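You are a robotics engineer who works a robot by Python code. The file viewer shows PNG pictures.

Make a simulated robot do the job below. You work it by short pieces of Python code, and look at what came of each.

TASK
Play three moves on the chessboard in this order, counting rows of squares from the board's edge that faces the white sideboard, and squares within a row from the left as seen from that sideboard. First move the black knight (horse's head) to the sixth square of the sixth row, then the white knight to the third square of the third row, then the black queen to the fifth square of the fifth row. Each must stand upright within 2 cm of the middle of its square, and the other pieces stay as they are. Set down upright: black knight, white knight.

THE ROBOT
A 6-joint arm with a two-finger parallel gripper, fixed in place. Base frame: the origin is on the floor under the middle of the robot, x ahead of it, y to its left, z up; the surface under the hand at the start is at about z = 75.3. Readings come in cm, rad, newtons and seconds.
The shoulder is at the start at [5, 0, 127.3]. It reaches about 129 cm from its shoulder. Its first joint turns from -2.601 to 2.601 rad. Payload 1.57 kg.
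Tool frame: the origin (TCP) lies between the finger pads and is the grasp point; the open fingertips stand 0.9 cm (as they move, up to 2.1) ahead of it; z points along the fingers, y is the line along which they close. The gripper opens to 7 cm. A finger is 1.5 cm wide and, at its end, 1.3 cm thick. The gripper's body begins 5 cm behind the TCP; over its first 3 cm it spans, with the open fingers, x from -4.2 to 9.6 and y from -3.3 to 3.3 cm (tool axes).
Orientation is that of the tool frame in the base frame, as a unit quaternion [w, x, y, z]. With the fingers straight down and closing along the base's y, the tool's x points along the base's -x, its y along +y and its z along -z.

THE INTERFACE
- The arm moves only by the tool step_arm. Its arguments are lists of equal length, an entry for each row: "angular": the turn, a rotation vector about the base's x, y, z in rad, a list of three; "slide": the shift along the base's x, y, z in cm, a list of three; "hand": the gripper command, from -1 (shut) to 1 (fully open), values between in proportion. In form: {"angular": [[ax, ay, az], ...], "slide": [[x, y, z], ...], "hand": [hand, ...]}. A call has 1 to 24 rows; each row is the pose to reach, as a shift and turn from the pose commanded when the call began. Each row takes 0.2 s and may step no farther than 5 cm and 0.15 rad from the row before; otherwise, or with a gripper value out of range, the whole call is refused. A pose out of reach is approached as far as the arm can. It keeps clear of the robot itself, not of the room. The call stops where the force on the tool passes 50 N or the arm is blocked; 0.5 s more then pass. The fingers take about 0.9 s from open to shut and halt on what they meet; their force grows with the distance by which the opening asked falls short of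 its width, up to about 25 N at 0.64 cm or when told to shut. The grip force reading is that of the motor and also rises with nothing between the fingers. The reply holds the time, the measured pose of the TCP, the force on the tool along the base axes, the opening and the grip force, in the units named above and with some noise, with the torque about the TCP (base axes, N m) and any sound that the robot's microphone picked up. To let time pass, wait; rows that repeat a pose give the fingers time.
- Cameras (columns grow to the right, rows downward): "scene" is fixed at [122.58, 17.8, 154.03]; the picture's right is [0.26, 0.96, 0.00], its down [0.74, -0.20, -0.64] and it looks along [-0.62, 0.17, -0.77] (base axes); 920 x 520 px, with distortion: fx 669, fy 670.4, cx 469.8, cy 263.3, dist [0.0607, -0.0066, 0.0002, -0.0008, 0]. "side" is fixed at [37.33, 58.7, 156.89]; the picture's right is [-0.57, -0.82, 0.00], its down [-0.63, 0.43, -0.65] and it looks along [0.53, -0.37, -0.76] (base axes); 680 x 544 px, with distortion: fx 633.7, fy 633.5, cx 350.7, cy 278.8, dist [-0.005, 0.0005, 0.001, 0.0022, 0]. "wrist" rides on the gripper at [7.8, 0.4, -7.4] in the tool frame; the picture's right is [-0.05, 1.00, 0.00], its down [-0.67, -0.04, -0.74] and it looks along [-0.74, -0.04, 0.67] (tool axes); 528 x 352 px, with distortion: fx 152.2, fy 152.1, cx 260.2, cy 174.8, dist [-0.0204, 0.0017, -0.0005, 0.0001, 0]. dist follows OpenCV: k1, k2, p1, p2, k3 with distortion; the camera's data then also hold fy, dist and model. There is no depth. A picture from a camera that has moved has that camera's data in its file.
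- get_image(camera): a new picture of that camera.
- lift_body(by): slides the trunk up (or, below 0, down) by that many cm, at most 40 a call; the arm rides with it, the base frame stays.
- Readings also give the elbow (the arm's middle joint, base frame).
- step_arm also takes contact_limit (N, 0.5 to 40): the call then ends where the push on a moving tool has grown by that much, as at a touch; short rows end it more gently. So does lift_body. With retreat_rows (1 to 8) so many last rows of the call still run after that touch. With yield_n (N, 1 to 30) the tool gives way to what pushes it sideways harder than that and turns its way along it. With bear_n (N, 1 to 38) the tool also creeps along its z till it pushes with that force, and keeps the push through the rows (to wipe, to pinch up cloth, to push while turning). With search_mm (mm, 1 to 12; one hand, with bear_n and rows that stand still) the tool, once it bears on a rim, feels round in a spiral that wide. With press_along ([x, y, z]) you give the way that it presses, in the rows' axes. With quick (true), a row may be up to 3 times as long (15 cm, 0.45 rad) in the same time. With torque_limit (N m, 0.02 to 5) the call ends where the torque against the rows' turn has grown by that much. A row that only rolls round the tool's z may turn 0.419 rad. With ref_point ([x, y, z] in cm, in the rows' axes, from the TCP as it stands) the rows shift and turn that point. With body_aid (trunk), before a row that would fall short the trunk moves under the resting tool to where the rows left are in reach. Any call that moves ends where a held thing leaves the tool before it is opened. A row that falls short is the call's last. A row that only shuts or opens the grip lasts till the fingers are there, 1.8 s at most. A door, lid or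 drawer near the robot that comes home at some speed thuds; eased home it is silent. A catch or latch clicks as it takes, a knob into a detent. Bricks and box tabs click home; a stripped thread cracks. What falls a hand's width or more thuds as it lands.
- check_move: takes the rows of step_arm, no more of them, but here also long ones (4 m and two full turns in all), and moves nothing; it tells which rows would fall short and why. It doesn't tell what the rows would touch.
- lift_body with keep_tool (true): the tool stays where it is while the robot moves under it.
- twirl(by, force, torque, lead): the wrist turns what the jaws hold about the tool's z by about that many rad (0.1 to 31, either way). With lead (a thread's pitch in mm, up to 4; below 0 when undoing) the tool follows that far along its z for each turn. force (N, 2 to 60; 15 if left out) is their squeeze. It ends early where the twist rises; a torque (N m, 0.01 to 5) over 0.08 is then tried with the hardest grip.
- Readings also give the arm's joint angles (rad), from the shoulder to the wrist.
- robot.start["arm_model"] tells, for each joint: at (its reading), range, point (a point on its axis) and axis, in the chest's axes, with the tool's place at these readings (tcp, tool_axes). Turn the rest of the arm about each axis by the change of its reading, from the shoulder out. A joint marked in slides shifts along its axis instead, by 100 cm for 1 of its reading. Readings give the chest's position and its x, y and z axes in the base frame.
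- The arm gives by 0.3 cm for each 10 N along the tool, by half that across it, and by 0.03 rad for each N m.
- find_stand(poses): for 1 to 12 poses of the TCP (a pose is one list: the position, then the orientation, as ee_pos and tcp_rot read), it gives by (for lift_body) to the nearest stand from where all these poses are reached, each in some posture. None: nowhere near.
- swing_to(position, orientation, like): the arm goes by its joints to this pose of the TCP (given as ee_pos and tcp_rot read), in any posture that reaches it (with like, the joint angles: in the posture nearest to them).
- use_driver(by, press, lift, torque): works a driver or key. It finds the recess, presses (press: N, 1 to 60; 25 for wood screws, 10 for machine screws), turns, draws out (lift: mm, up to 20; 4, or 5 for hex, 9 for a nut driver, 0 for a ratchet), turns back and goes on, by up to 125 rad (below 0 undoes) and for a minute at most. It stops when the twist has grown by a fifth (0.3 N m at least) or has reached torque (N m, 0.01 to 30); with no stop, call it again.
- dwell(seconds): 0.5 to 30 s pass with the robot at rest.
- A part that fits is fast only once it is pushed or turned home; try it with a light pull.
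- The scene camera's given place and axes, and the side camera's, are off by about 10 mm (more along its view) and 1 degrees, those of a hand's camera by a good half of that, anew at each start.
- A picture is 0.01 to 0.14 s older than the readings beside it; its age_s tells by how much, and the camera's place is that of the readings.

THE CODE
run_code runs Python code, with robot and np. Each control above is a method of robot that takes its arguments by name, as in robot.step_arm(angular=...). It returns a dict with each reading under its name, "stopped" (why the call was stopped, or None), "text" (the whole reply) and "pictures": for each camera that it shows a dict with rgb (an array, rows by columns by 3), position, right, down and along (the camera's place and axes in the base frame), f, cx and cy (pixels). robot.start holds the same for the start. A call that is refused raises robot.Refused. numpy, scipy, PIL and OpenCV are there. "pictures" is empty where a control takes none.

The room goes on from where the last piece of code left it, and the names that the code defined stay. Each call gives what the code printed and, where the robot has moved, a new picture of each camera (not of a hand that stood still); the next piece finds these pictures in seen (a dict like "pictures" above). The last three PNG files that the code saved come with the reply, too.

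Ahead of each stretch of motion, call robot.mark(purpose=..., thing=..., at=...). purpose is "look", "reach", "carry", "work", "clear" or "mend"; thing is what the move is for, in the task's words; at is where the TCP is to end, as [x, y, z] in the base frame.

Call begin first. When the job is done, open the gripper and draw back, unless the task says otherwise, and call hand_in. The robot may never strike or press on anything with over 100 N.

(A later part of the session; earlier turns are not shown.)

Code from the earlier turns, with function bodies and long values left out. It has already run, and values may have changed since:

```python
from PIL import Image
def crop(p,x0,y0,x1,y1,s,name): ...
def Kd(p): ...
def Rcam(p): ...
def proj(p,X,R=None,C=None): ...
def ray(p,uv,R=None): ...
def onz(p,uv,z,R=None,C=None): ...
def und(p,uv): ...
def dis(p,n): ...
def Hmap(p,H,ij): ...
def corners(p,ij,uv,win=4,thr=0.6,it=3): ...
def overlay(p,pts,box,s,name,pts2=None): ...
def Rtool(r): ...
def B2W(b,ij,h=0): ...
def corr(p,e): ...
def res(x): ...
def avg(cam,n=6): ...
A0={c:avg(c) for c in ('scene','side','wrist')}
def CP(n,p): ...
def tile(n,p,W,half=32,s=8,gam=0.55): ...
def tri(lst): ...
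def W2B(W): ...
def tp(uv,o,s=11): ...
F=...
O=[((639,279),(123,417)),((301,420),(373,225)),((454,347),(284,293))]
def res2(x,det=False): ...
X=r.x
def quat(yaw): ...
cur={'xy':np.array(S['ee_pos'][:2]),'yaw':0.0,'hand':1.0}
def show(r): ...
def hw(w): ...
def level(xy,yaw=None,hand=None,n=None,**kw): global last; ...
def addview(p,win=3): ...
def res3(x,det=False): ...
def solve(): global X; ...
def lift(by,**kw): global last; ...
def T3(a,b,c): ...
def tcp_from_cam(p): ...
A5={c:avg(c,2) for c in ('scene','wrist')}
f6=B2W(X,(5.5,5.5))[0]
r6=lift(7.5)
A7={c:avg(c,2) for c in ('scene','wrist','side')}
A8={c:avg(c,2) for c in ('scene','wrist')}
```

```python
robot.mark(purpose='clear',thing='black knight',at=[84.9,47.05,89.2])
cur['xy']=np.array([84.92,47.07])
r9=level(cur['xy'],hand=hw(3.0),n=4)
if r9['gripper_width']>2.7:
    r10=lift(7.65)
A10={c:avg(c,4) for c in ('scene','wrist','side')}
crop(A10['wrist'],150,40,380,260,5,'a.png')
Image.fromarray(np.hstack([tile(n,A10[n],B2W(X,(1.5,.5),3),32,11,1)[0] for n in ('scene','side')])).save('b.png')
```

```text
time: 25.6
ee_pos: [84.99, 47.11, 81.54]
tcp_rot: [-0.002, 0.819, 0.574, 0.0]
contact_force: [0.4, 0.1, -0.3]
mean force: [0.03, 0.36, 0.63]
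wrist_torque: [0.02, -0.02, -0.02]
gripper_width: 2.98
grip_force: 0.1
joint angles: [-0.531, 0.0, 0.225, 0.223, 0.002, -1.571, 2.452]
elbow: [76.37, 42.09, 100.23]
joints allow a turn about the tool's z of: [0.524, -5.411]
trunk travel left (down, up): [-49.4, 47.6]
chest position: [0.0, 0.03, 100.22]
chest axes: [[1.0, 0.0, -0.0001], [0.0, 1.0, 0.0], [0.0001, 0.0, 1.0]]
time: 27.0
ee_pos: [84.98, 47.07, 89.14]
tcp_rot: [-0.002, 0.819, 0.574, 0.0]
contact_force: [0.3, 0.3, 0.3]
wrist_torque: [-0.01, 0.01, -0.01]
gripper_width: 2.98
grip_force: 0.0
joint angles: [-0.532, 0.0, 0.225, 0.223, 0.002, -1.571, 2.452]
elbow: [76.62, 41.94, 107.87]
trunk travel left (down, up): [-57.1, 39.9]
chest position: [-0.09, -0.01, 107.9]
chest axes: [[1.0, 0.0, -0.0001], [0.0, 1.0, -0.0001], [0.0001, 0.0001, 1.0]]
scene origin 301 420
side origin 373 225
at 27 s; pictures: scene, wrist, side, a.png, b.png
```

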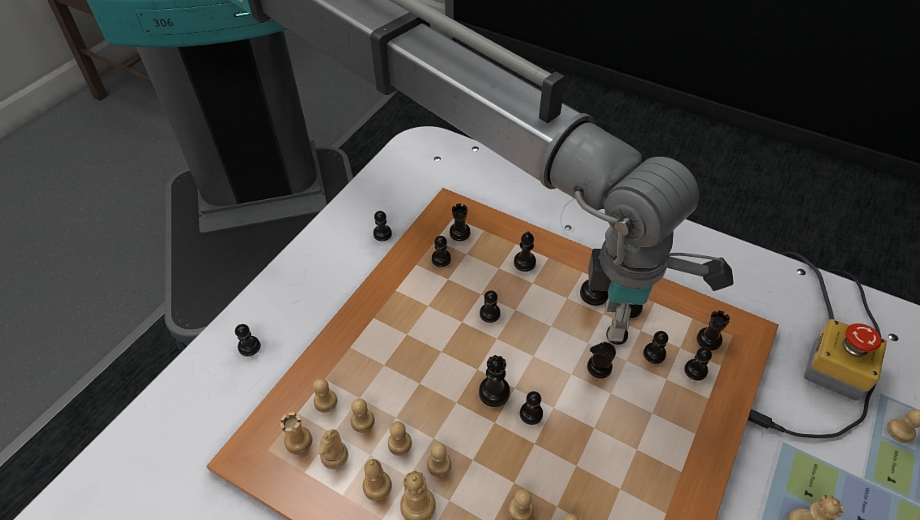

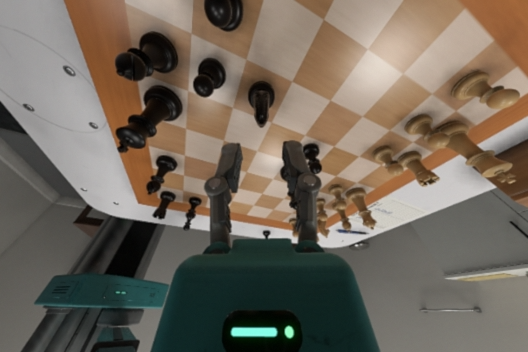

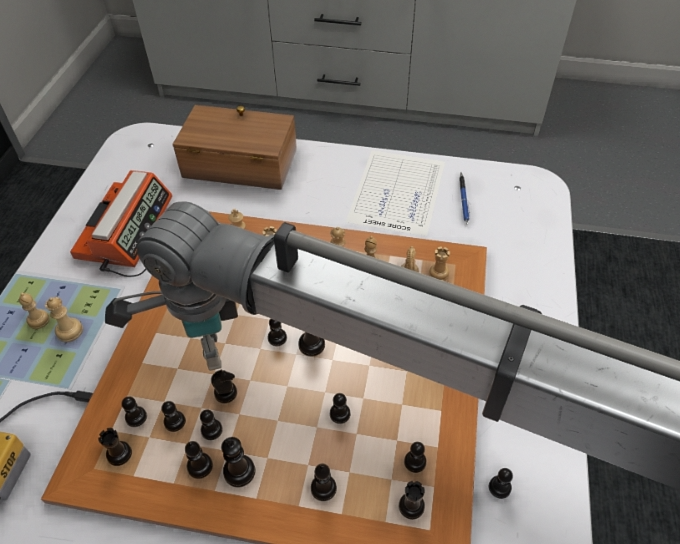

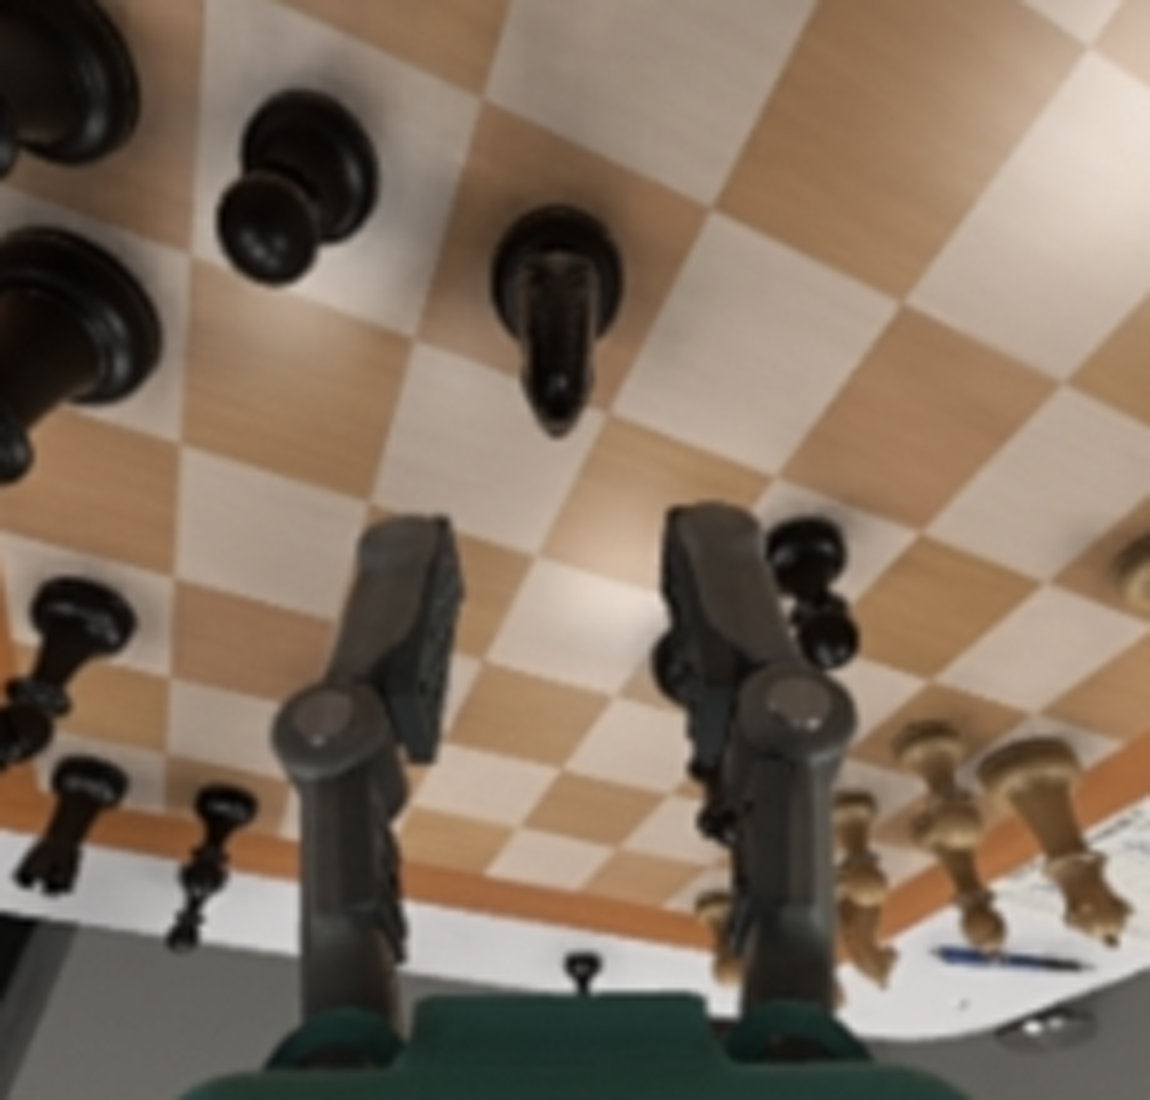

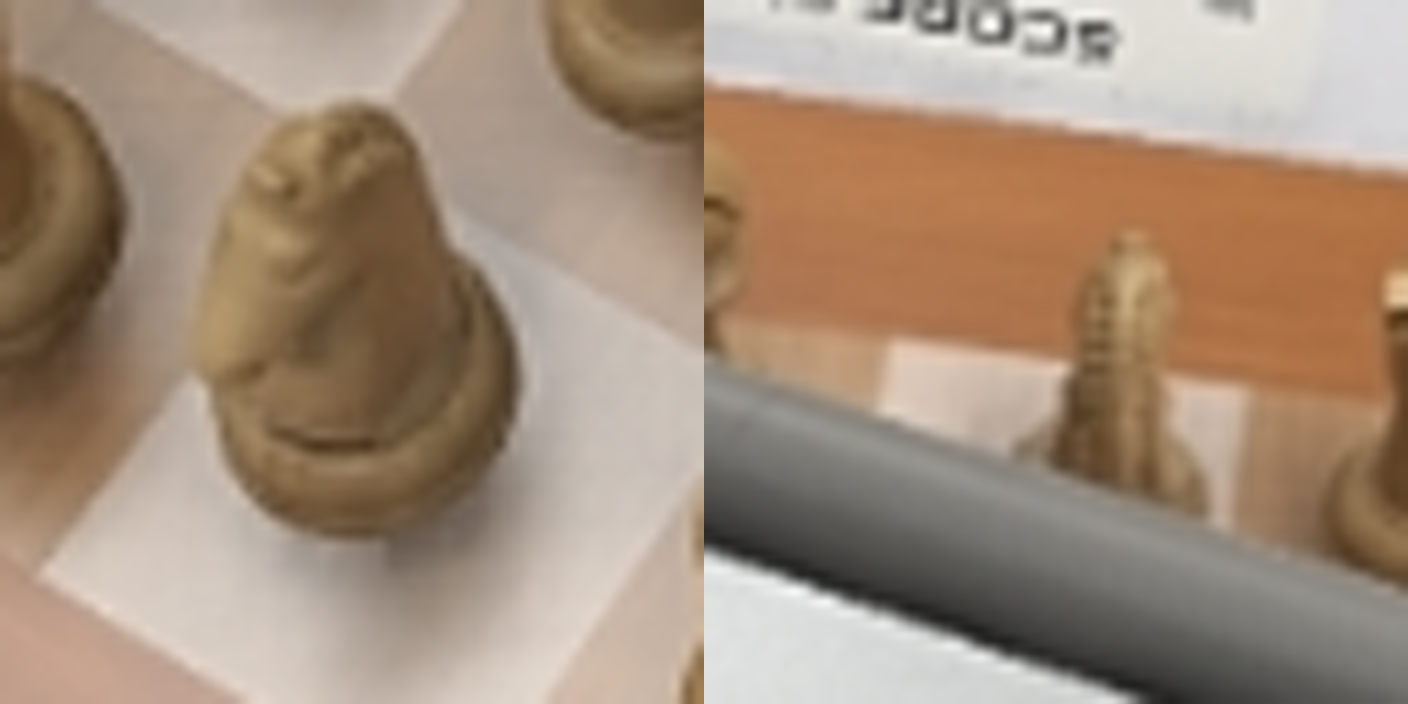

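```python
G,c=addview(A10['wrist']); solve()
wb,e=tri([('scene',A0['scene'],tp((367,385),O[1][0])),('side',A0['side'],tp((398,505),O[1][1]))])
wn,e2=tri([('scene',A10['scene'],tp((215,368),O[1][0])),('wrist',A10['wrist'],tp((893,953),(150,40),5))])
hd=np.arctan2(*(wn-wb)[[1,0]])
print(wb,e,wn,e2,np.degrees(hd))
yaw=hd if abs(hd+0.8)<0.15 else -0.8
robot.mark(purpose='reach',thing='white knight',at=[wb[0],wb[1],81.6])
cur['xy']=np.array([84.97,47.08]); cur['yaw']=-2*np.arctan2(.819,.574)
r11=level(wb,yaw)
A11={c:avg(c,4) for c in ('scene','wrist','side')}
def lineup(A,W,r,name='a.png'):
    pts=[np.array([W[0],W[1],X[2]+h]) for h in (0.5,2,4,6)]
    e=np.array(r['ee_pos']); p=A['wrist']
    overlay(p,proj(p,pts,*CP('wrist',p)),(150,20,380,220),5,name,proj(p,[e-[0,0,h] for h in (0,2,4,6,8,10,12)],*CP('wrist',p)))
lineup(A11,wb,r11)
```

```text
24 corners rms 0.14649791631748804
prefit offset [-0.738  1.472]
[84.844 35.316 77.268  0.788  5.486] [0.035 0.039 0.375 0.001 0.007]
[[ 0.006 -0.002  0.     0.178 -0.063  0.85 ]
 [ 0.007 -0.008  0.004  0.437  0.893 -0.704]
 [ 0.008 -0.007  0.002 -0.131  0.452  0.538]]
[ 0.73   4.579 -3.259] 83.7533005960713
[[ 0.    -0.002  0.001  0.051 -0.008 -0.03 ]
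 [-0.     0.001  0.     0.006 -0.013 -0.038]
 [ 0.002 -0.    -0.    -0.038  0.108  0.061]
 [-0.002  0.    -0.001  0.066 -0.114  0.014]]
[87.867 11.84  77.818] 0.03835709800892331 [88.924 10.68  81.477] 0.08247924488426517 -47.64220305897448
time: 30.7
ee_pos: [87.85, 11.85, 89.27]
tcp_rot: [-0.002, 0.405, 0.914, -0.004]
contact_force: [-0.6, -0.5, -0.2]
wrist_torque: [0.01, 0.0, 0.0]
gripper_width: 2.98
grip_force: 0.2
joint angles: [-0.141, 0.0, 0.18, 0.178, -0.003, -1.578, 0.976]
elbow: [78.27, 10.56, 107.75]
joints allow a turn about the tool's z of: [1.92, -3.84]
trunk travel left (down, up): [-57.1, 39.9]
chest position: [-0.09, -0.03, 107.9]
chest axes: [[1.0, 0.0, -0.0002], [0.0, 1.0, 0.0001], [0.0002, -0.0001, 1.0]]
at 31 s; pictures: scene, wrist, side, a.png
```

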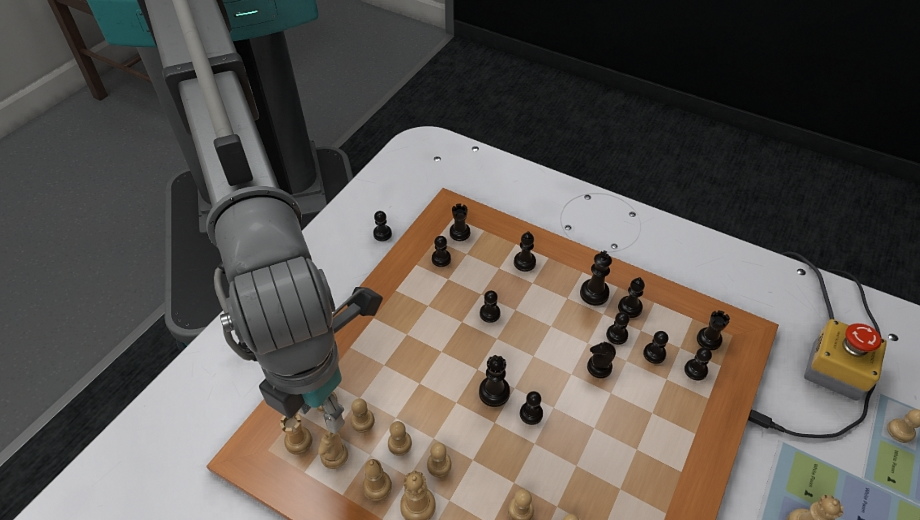

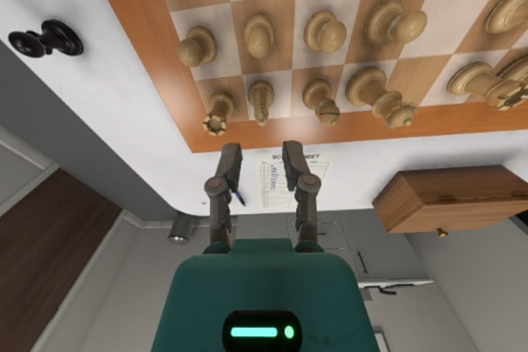

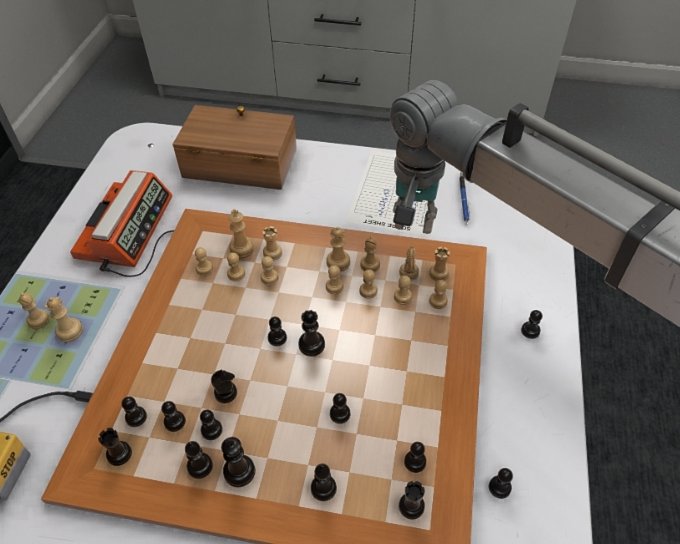

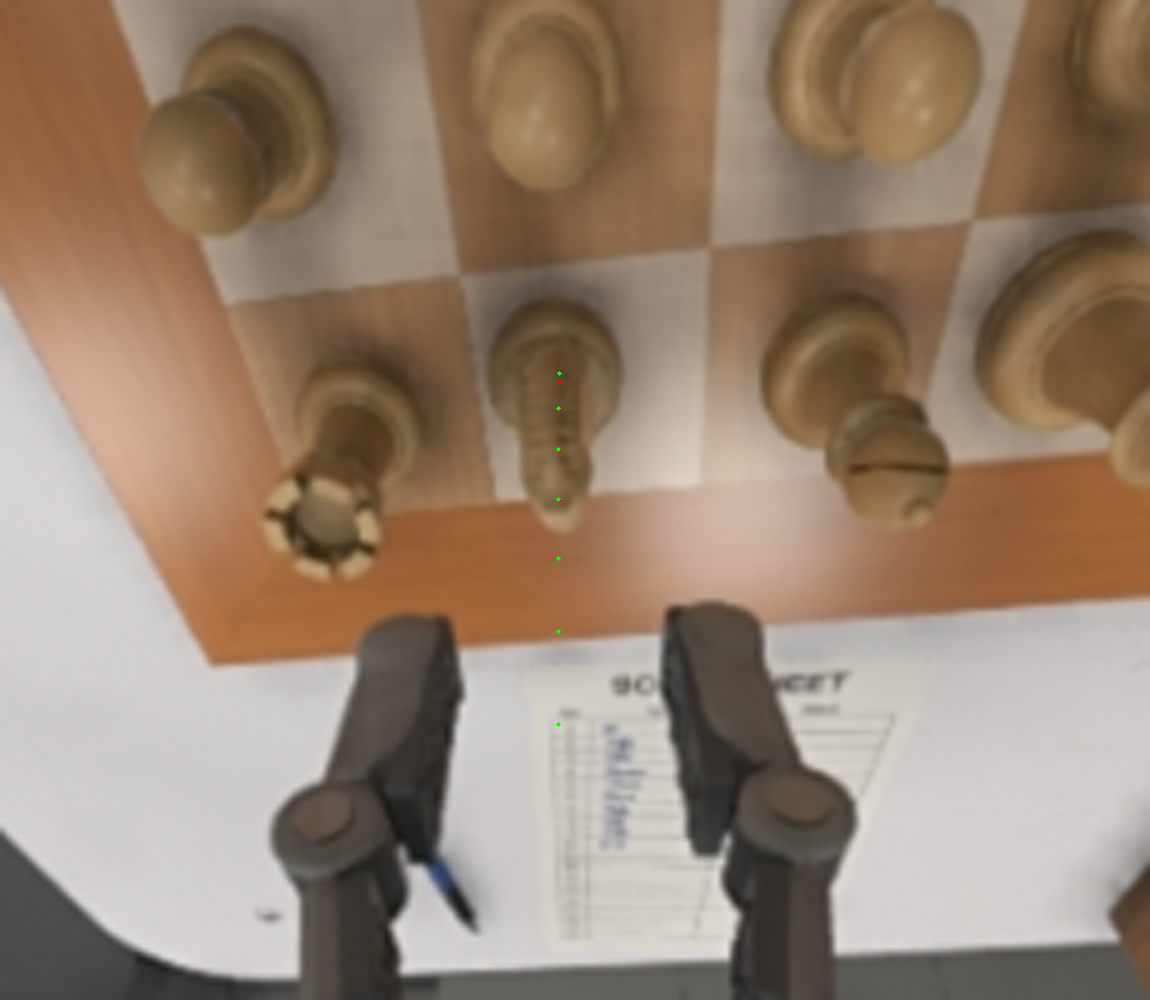

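```python
r12=lift(-7.65,contact_limit=4)
A12={c:avg(c,2) for c in ('scene','wrist','side')}
crop(A12['wrist'],150,60,380,260,5,'a.png')
crop(A12['side'],340,190,480,320,7,'b.png')
```

```text
time: 35.9
ee_pos: [88.01, 11.73, 81.68]
tcp_rot: [-0.003, 0.406, 0.914, -0.003]
contact_force: [0.1, -0.9, 0.3]
wrist_torque: [0.04, 0.03, -0.03]
gripper_width: 2.98
grip_force: 0.1
joint angles: [-0.141, 0.0, 0.18, 0.178, -0.003, -1.578, 0.977]
elbow: [77.89, 10.73, 100.17]
trunk travel left (down, up): [-49.4, 47.6]
chest position: [-0.03, 0.06, 100.18]
chest axes: [[1.0, 0.0, -0.0001], [0.0, 1.0, 0.0], [0.0001, 0.0, 1.0]]
at 36 s; pictures: scene, wrist, side, a.png, b.png
```

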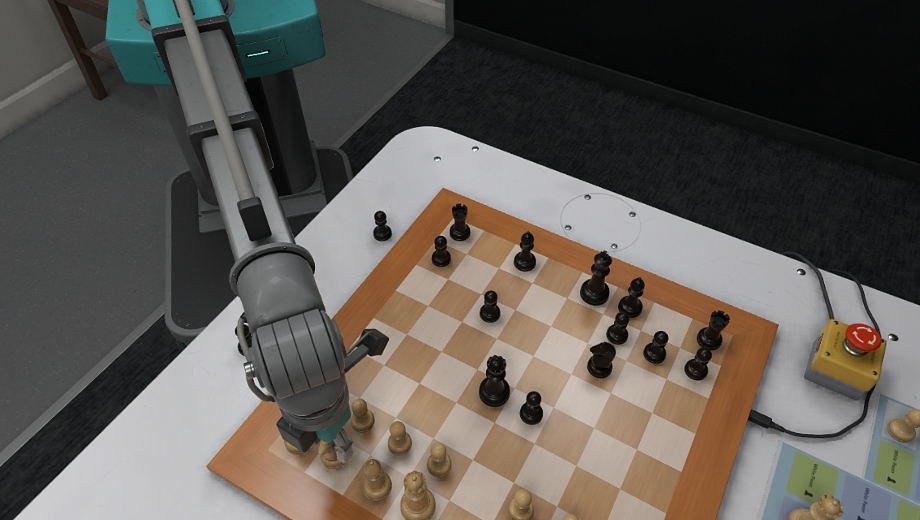

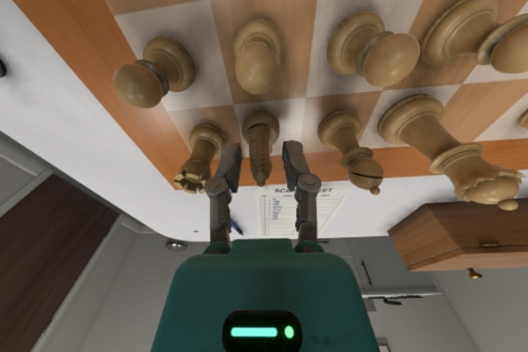

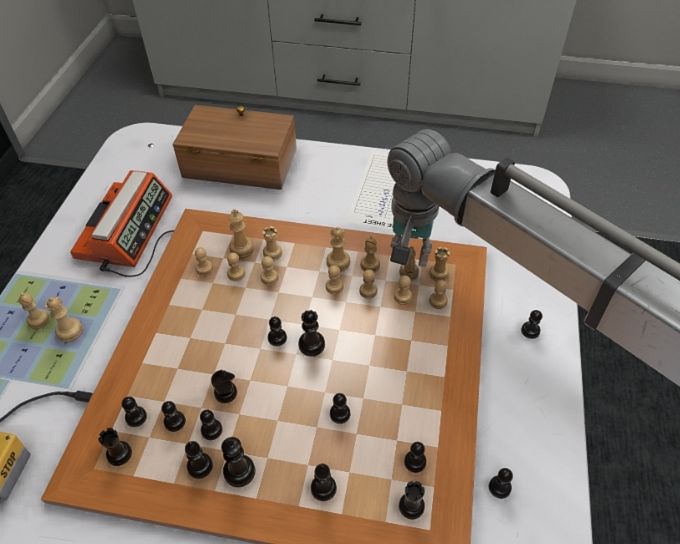

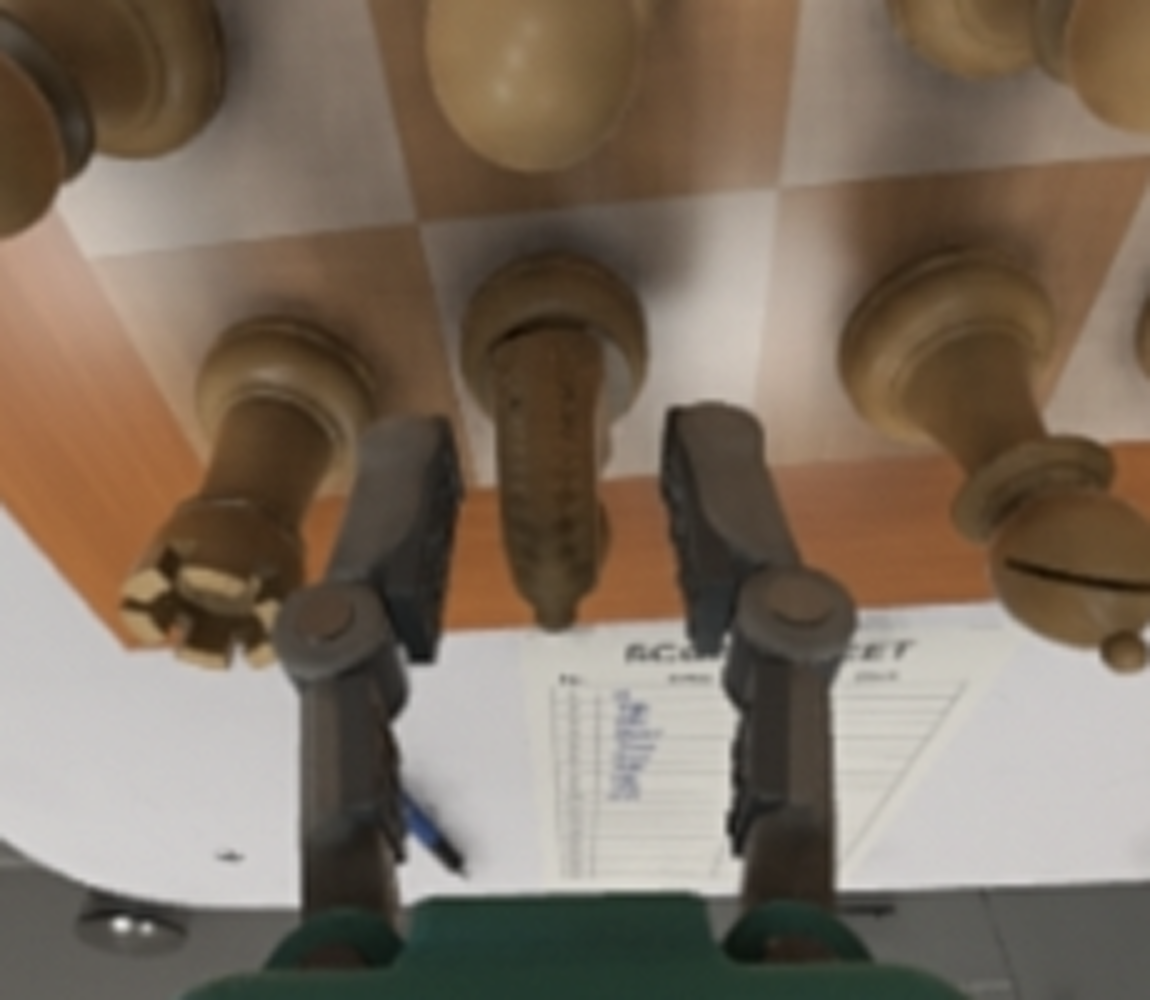

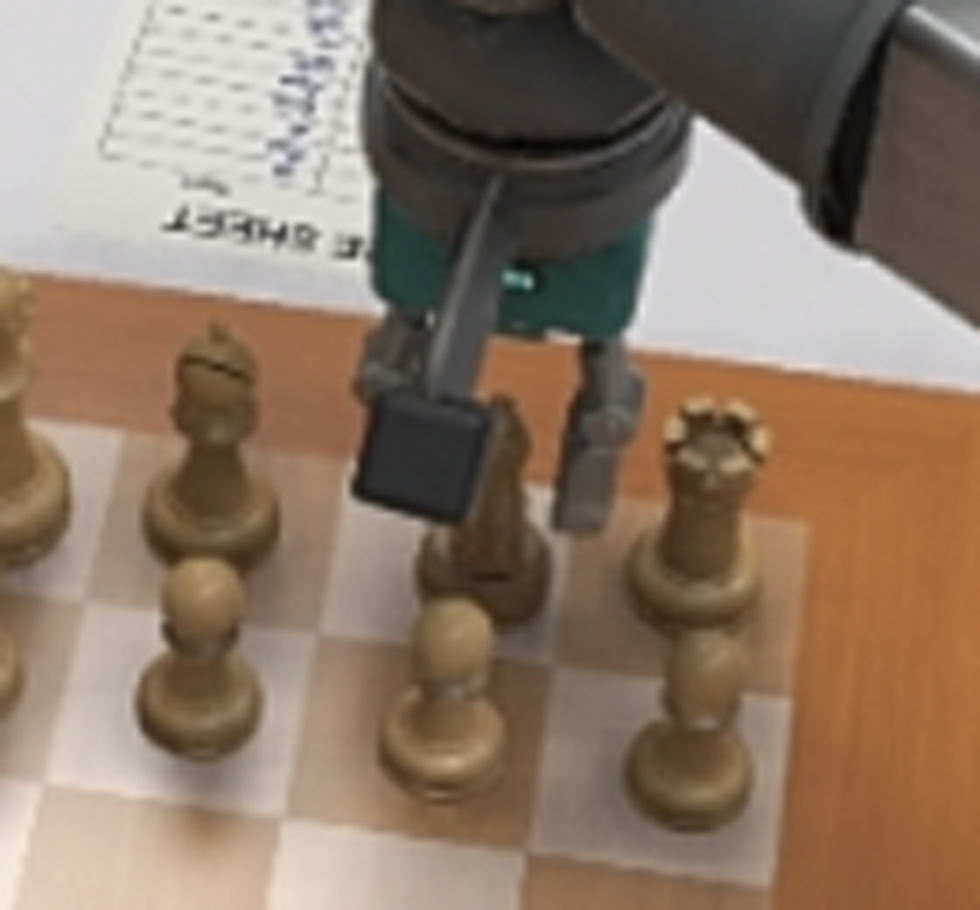

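```python
cur['xy']=np.array([87.97,11.79])
r13=level(cur['xy']+[-0.13,0.03],hand=hw(0.8),n=5)
A13={c:avg(c,2) for c in ('wrist',)}
crop(A13['wrist'],150,60,380,260,5,'a.png')
c3=B2W(X,(2.5,2.5))[0]; print(c3)
if 1.35<r13['gripper_width']<1.95 and r13['grip_force']>8:
    robot.mark(purpose='carry',thing='white knight',at=[c3[0],c3[1],81.6])
    r14=lift(6.5)
    if r14['stopped'] is None and r14['gripper_width']>1.2:
        r15=level(c3)
A15={c:avg(c,2) for c in ('scene','wrist','side')}
crop(A15['wrist'],150,60,380,260,5,'b.png')
```

```text
time: 37.9
ee_pos: [87.79, 11.91, 81.58]
tcp_rot: [-0.003, 0.406, 0.914, -0.004]
contact_force: [0.4, 0.0, 0.3]
wrist_torque: [-0.03, -0.02, 0.05]
gripper_width: 1.58
grip_force: 18.0
joint angles: [-0.143, 0.0, 0.18, 0.178, -0.003, -1.578, 0.979]
elbow: [77.88, 10.47, 99.71]
joints allow a turn about the tool's z of: [1.92, -3.84]
trunk travel left (down, up): [-49.4, 47.6]
chest position: [0.07, 0.09, 100.18]
chest axes: [[1.0, 0.0, -0.0002], [0.0, 1.0, 0.0], [0.0002, 0.0, 1.0]]
[84.877 23.678 77.268]
time: 39.2
ee_pos: [87.81, 12.01, 88.16]
tcp_rot: [-0.003, 0.406, 0.914, -0.003]
contact_force: [0.4, 0.0, 0.5]
wrist_torque: [-0.03, 0.02, 0.02]
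gripper_width: 1.58
grip_force: 18.2
joint angles: [-0.143, 0.0, 0.18, 0.178, -0.003, -1.578, 0.977]
elbow: [78.11, 10.36, 106.48]
trunk travel left (down, up): [-55.9, 41.1]
chest position: [-0.06, 0.01, 106.87]
chest axes: [[1.0, 0.0, -0.0003], [0.0, 1.0, 0.0], [0.0003, 0.0, 1.0]]
time: 40.7
ee_pos: [84.91, 23.72, 88.17]
tcp_rot: [-0.002, 0.405, 0.914, 0.0]
contact_force: [-0.4, 0.1, -0.7]
wrist_torque: [-0.05, 0.01, -0.01]
gripper_width: 1.58
grip_force: 18.6
joint angles: [-0.288, 0.0, 0.178, 0.176, 0.002, -1.574, 1.124]
elbow: [75.21, 20.78, 106.47]
joints allow a turn about the tool's z of: [1.745, -4.014]
trunk travel left (down, up): [-55.9, 41.1]
chest position: [-0.07, 0.02, 106.87]
chest axes: [[1.0, 0.0, -0.0002], [0.0, 1.0, -0.0002], [0.0002, 0.0002, 1.0]]
at 41 s; pictures: scene, wrist, side, a.png, b.png
```

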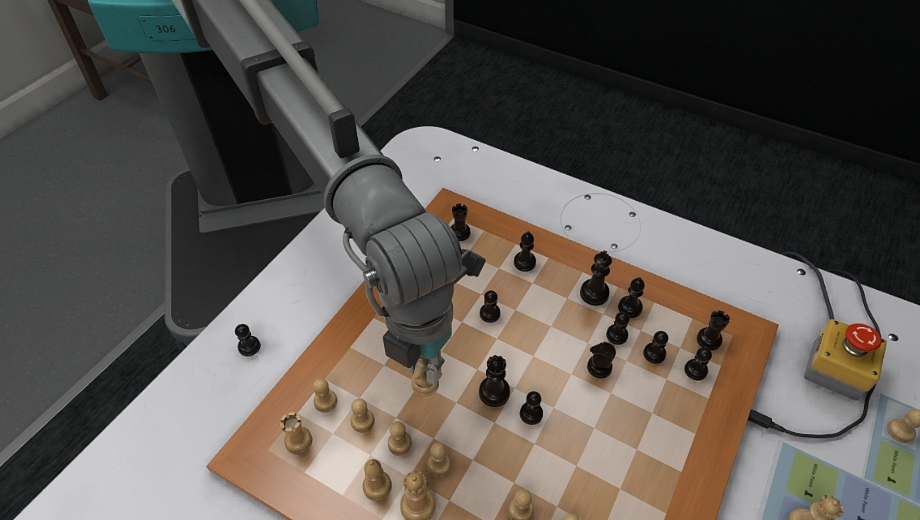

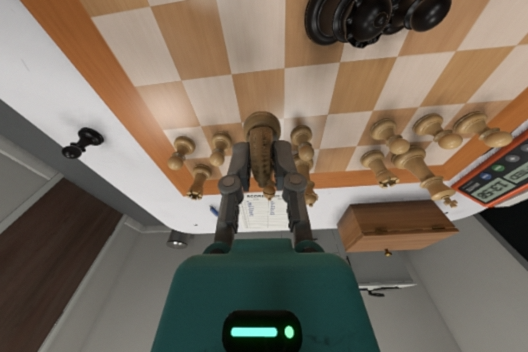

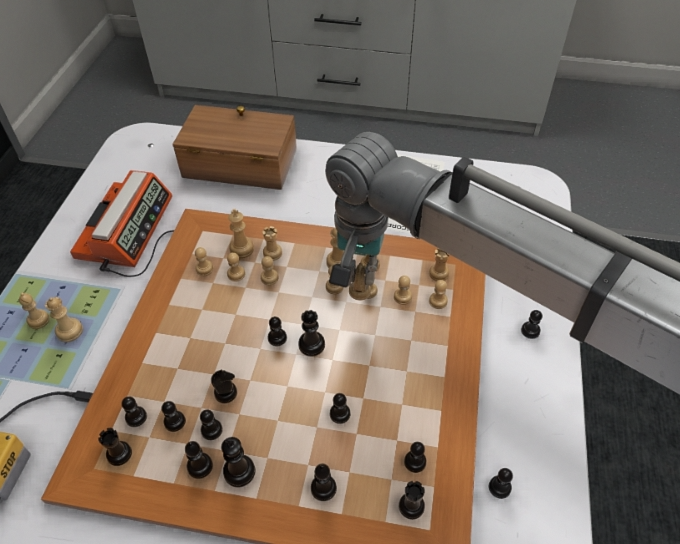

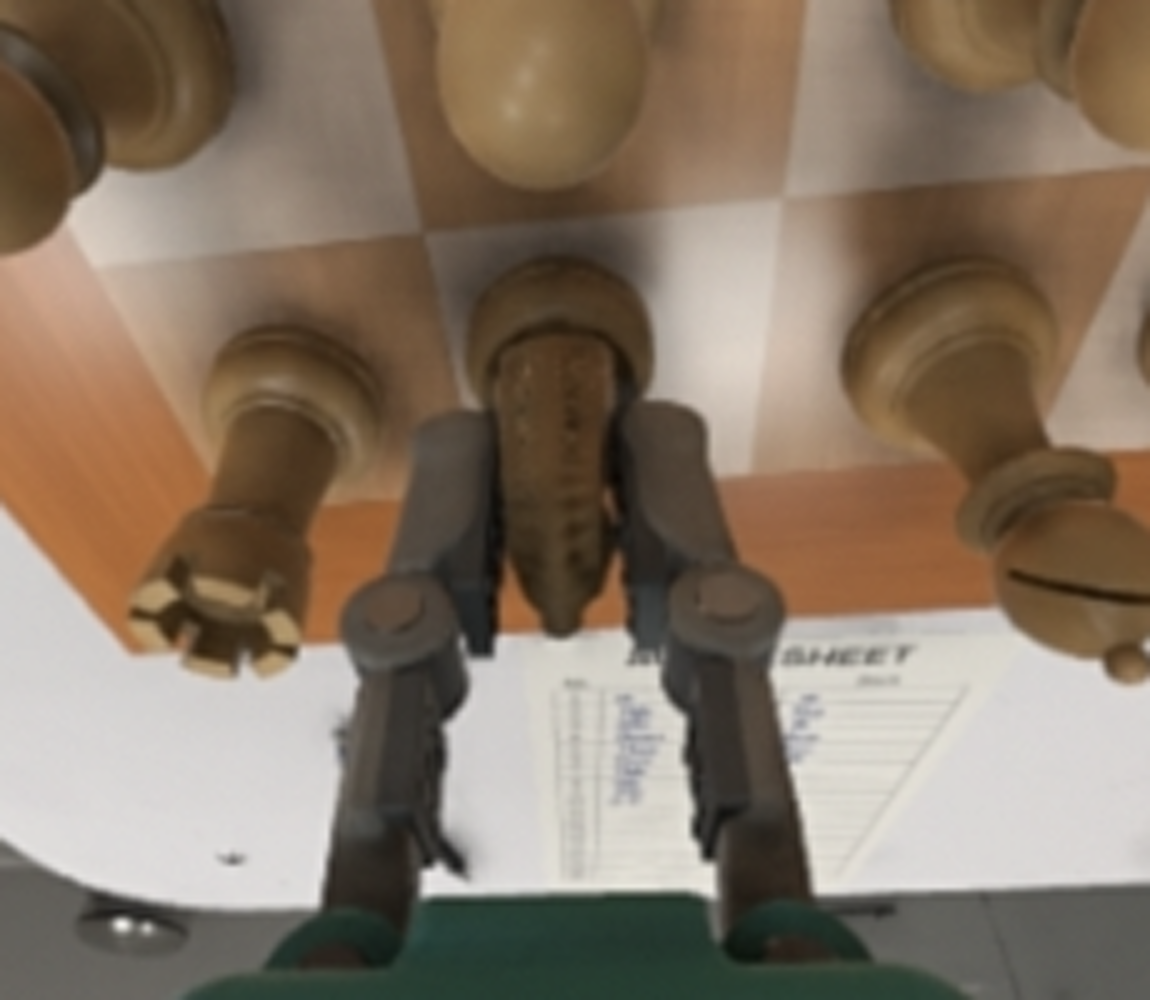

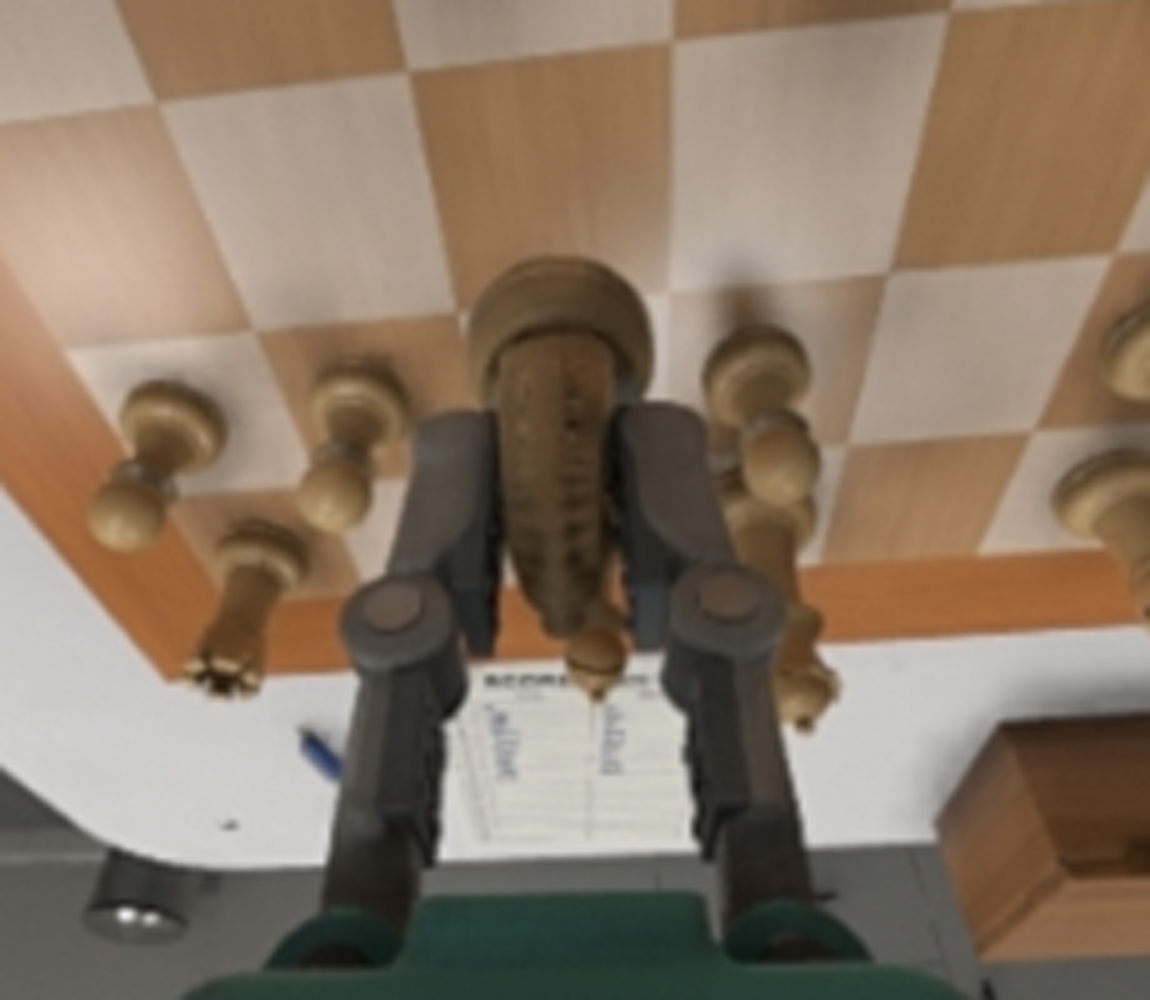

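```python
r16=lift(-6.65,contact_limit=3)
A16={c:avg(c,2) for c in ('scene','wrist')}
crop(A16['wrist'],150,60,380,260,5,'a.png')
crop(A16['wrist'],290,0,528,130,5,'b.png')
```

```text
time: 45.4
ee_pos: [85.05, 23.72, 81.6]
tcp_rot: [-0.002, 0.405, 0.914, 0.0]
contact_force: [0.5, 0.7, 6.3]
wrist_torque: [-0.03, 0.01, -0.01]
gripper_width: 1.58
grip_force: 18.3
joint angles: [-0.288, 0.0, 0.178, 0.176, 0.002, -1.574, 1.124]
elbow: [75.15, 20.75, 100.0]
trunk travel left (down, up): [-49.5, 47.5]
chest position: [-0.07, -0.05, 100.29]
chest axes: [[1.0, 0.0, 0.0004], [0.0, 1.0, 0.0001], [-0.0004, -0.0001, 1.0]]
stopped: the force on the tool changed by as much as was asked; the commanded pose is now the measured one
at 45 s; pictures: scene, wrist, side, a.png, b.png
```

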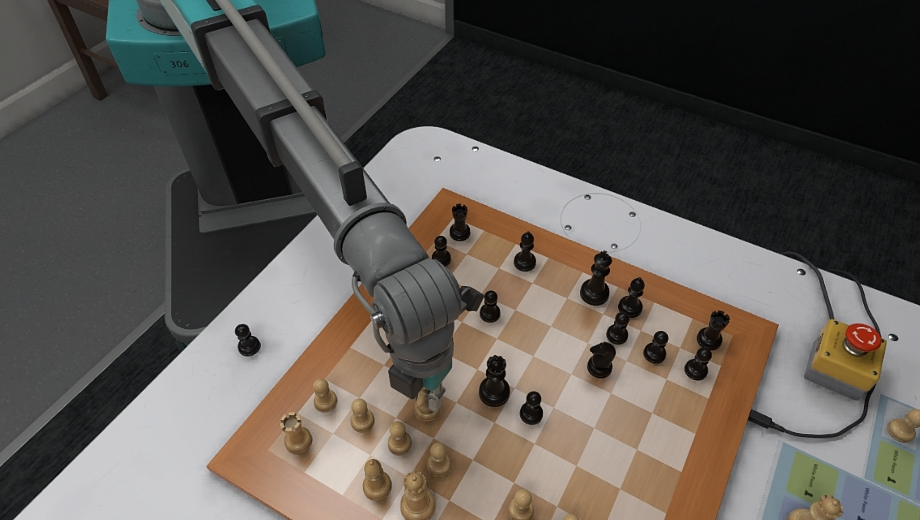

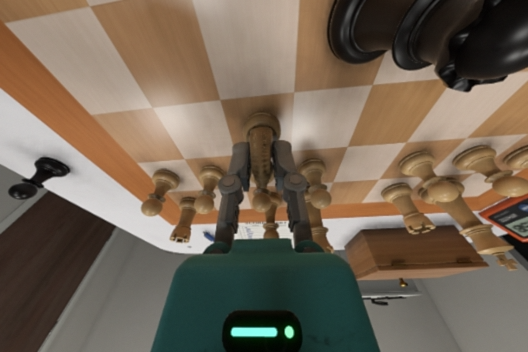

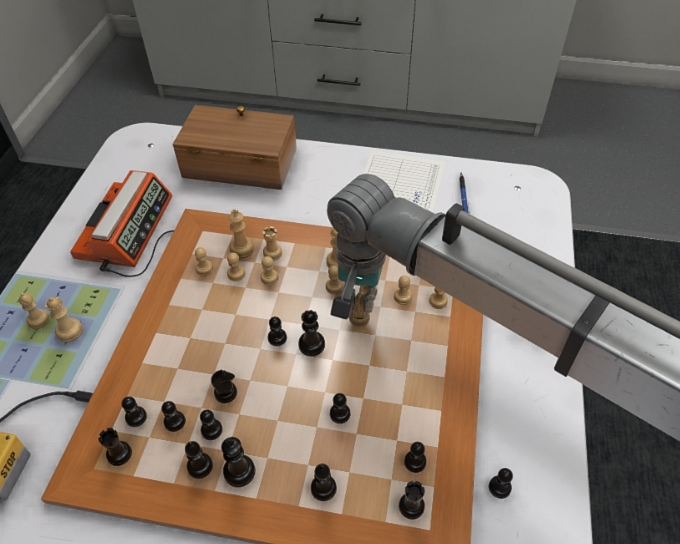

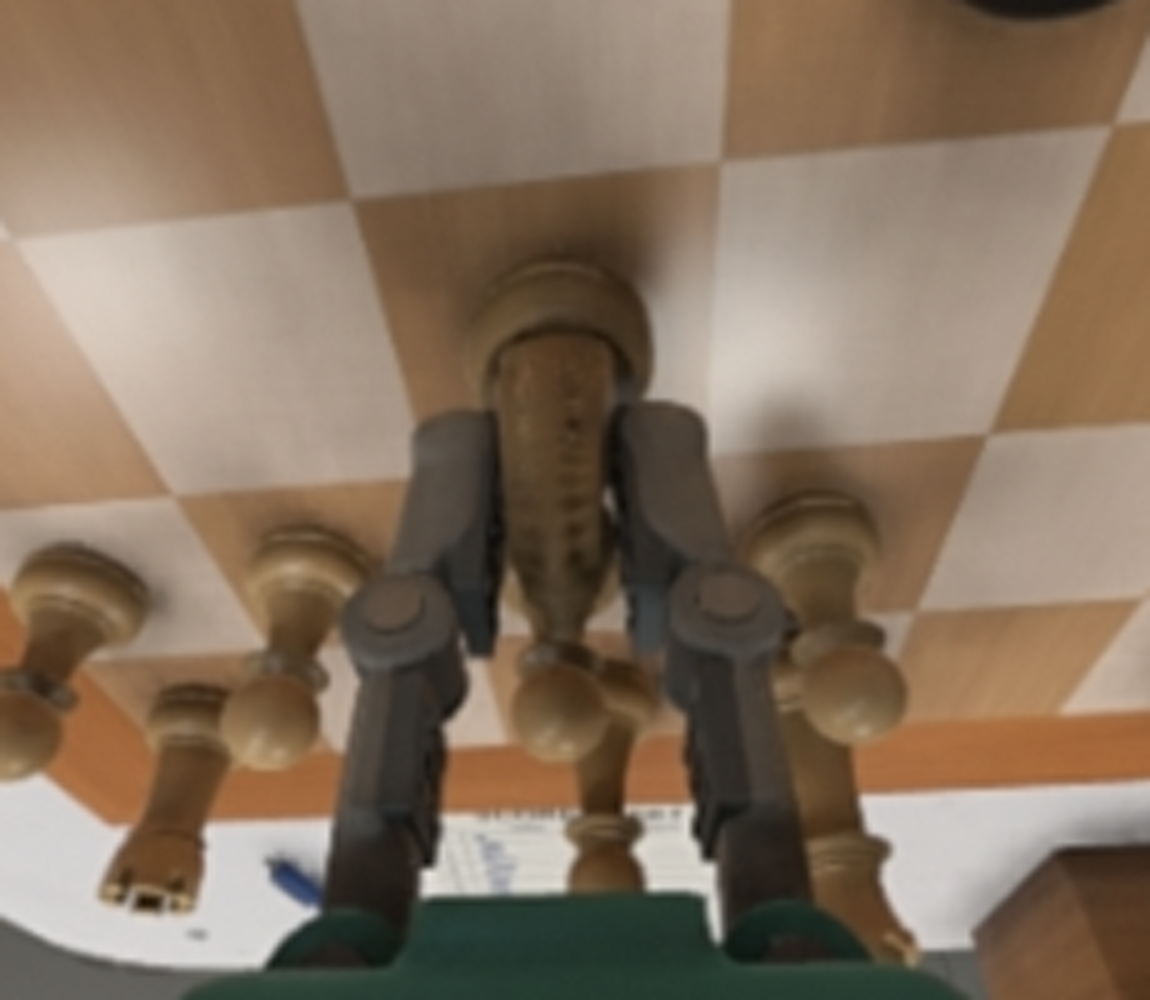

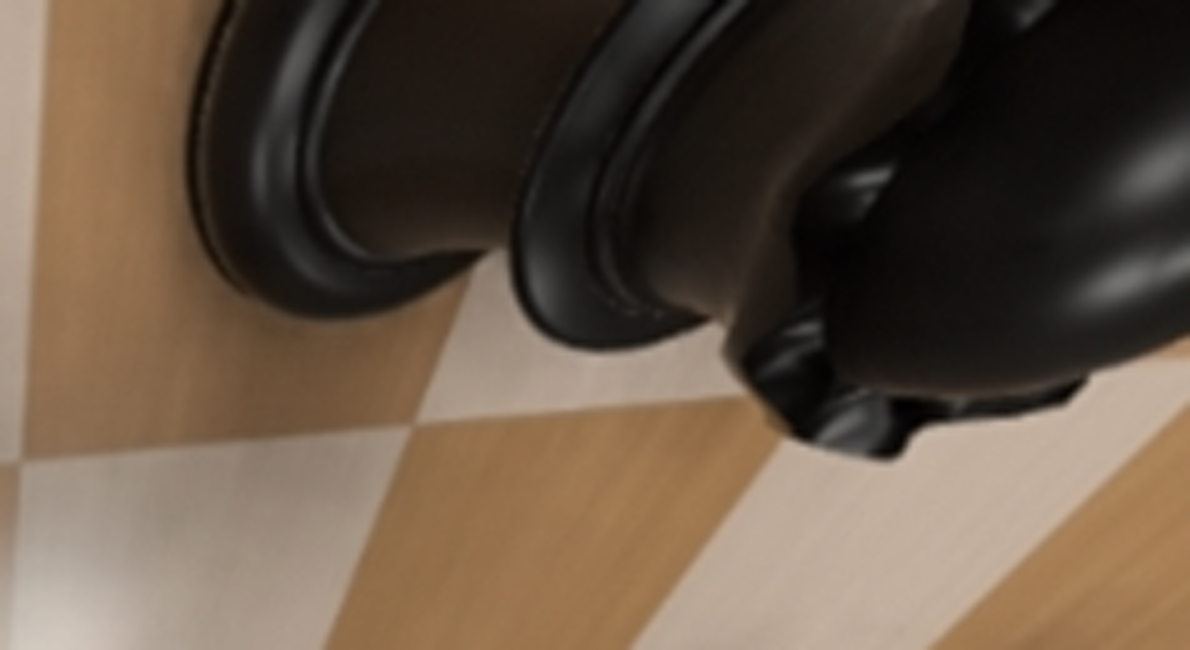

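```python
robot.mark(purpose='clear',thing='white knight',at=[85.0,23.7,88.8])
cur['xy']=np.array([84.98,23.72])
r17=level(cur['xy'],hand=hw(3.9),n=4)
q=np.mean([tri([('scene',A0['scene'],tp(F[k][0],O[2][0])),('side',A0['side'],tp(F[k][1],O[2][1]))])[0] for k in ('q crown','q collar','q base')],0); print(q)
if r17['gripper_width']>3.3:
    r18=lift(7.2)
    cur['xy']=(np.array(r18['ee_pos'][:2])+r17['ee_pos'][:2])/2
    robot.mark(purpose='reach',thing='black queen',at=[q[0],q[1],83.3])
    r19=level(q,n=5)
A19={c:avg(c,4) for c in ('scene','wrist','side')}
lineup(A19,q,r19)
```

```text
time: 47.8
ee_pos: [85.01, 23.85, 81.47]
tcp_rot: [-0.002, 0.405, 0.914, 0.0]
contact_force: [0.2, -1.4, -0.4]
mean force: [0.01, 0.15, 1.4]
wrist_torque: [0.02, -0.03, 0.03]
gripper_width: 3.94
grip_force: 0.0
joint angles: [-0.288, 0.0, 0.178, 0.176, 0.002, -1.573, 1.124]
elbow: [75.46, 20.71, 99.79]
joints allow a turn about the tool's z of: [1.745, -4.014]
trunk travel left (down, up): [-49.4, 47.6]
chest position: [-0.03, -0.04, 100.29]
chest axes: [[1.0, 0.0, -0.0001], [0.0, 1.0, 0.0], [0.0001, 0.0, 1.0]]
[84.86  32.554 81.52 ]
time: 49.2
ee_pos: [85.0, 23.93, 88.79]
tcp_rot: [-0.002, 0.405, 0.914, 0.0]
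contact_force: [0.9, -0.3, 0.8]
wrist_torque: [-0.03, -0.02, -0.01]
gripper_width: 3.94
grip_force: 0.1
joint angles: [-0.288, 0.0, 0.178, 0.176, 0.002, -1.573, 1.124]
elbow: [75.68, 20.85, 106.96]
trunk travel left (down, up): [-56.6, 40.4]
chest position: [-0.05, -0.03, 107.35]
chest axes: [[1.0, 0.0, -0.0001], [0.0, 1.0, 0.0], [0.0001, 0.0, 1.0]]
time: 50.5
ee_pos: [84.84, 32.42, 88.81]
tcp_rot: [-0.001, 0.405, 0.914, 0.0]
contact_force: [0.4, 1.7, 0.5]
wrist_torque: [0.0, -0.02, -0.03]
gripper_width: 3.94
grip_force: 0.1
joint angles: [-0.386, 0.0, 0.192, 0.19, 0.002, -1.574, 1.222]
elbow: [75.64, 28.44, 107.1]
joints allow a turn about the tool's z of: [1.745, -4.189]
trunk travel left (down, up): [-56.6, 40.4]
chest position: [-0.05, -0.02, 107.35]
chest axes: [[1.0, 0.0, -0.0001], [0.0, 1.0, -0.0001], [0.0001, 0.0001, 1.0]]
at 51 s; pictures: scene, wrist, side, a.png
```

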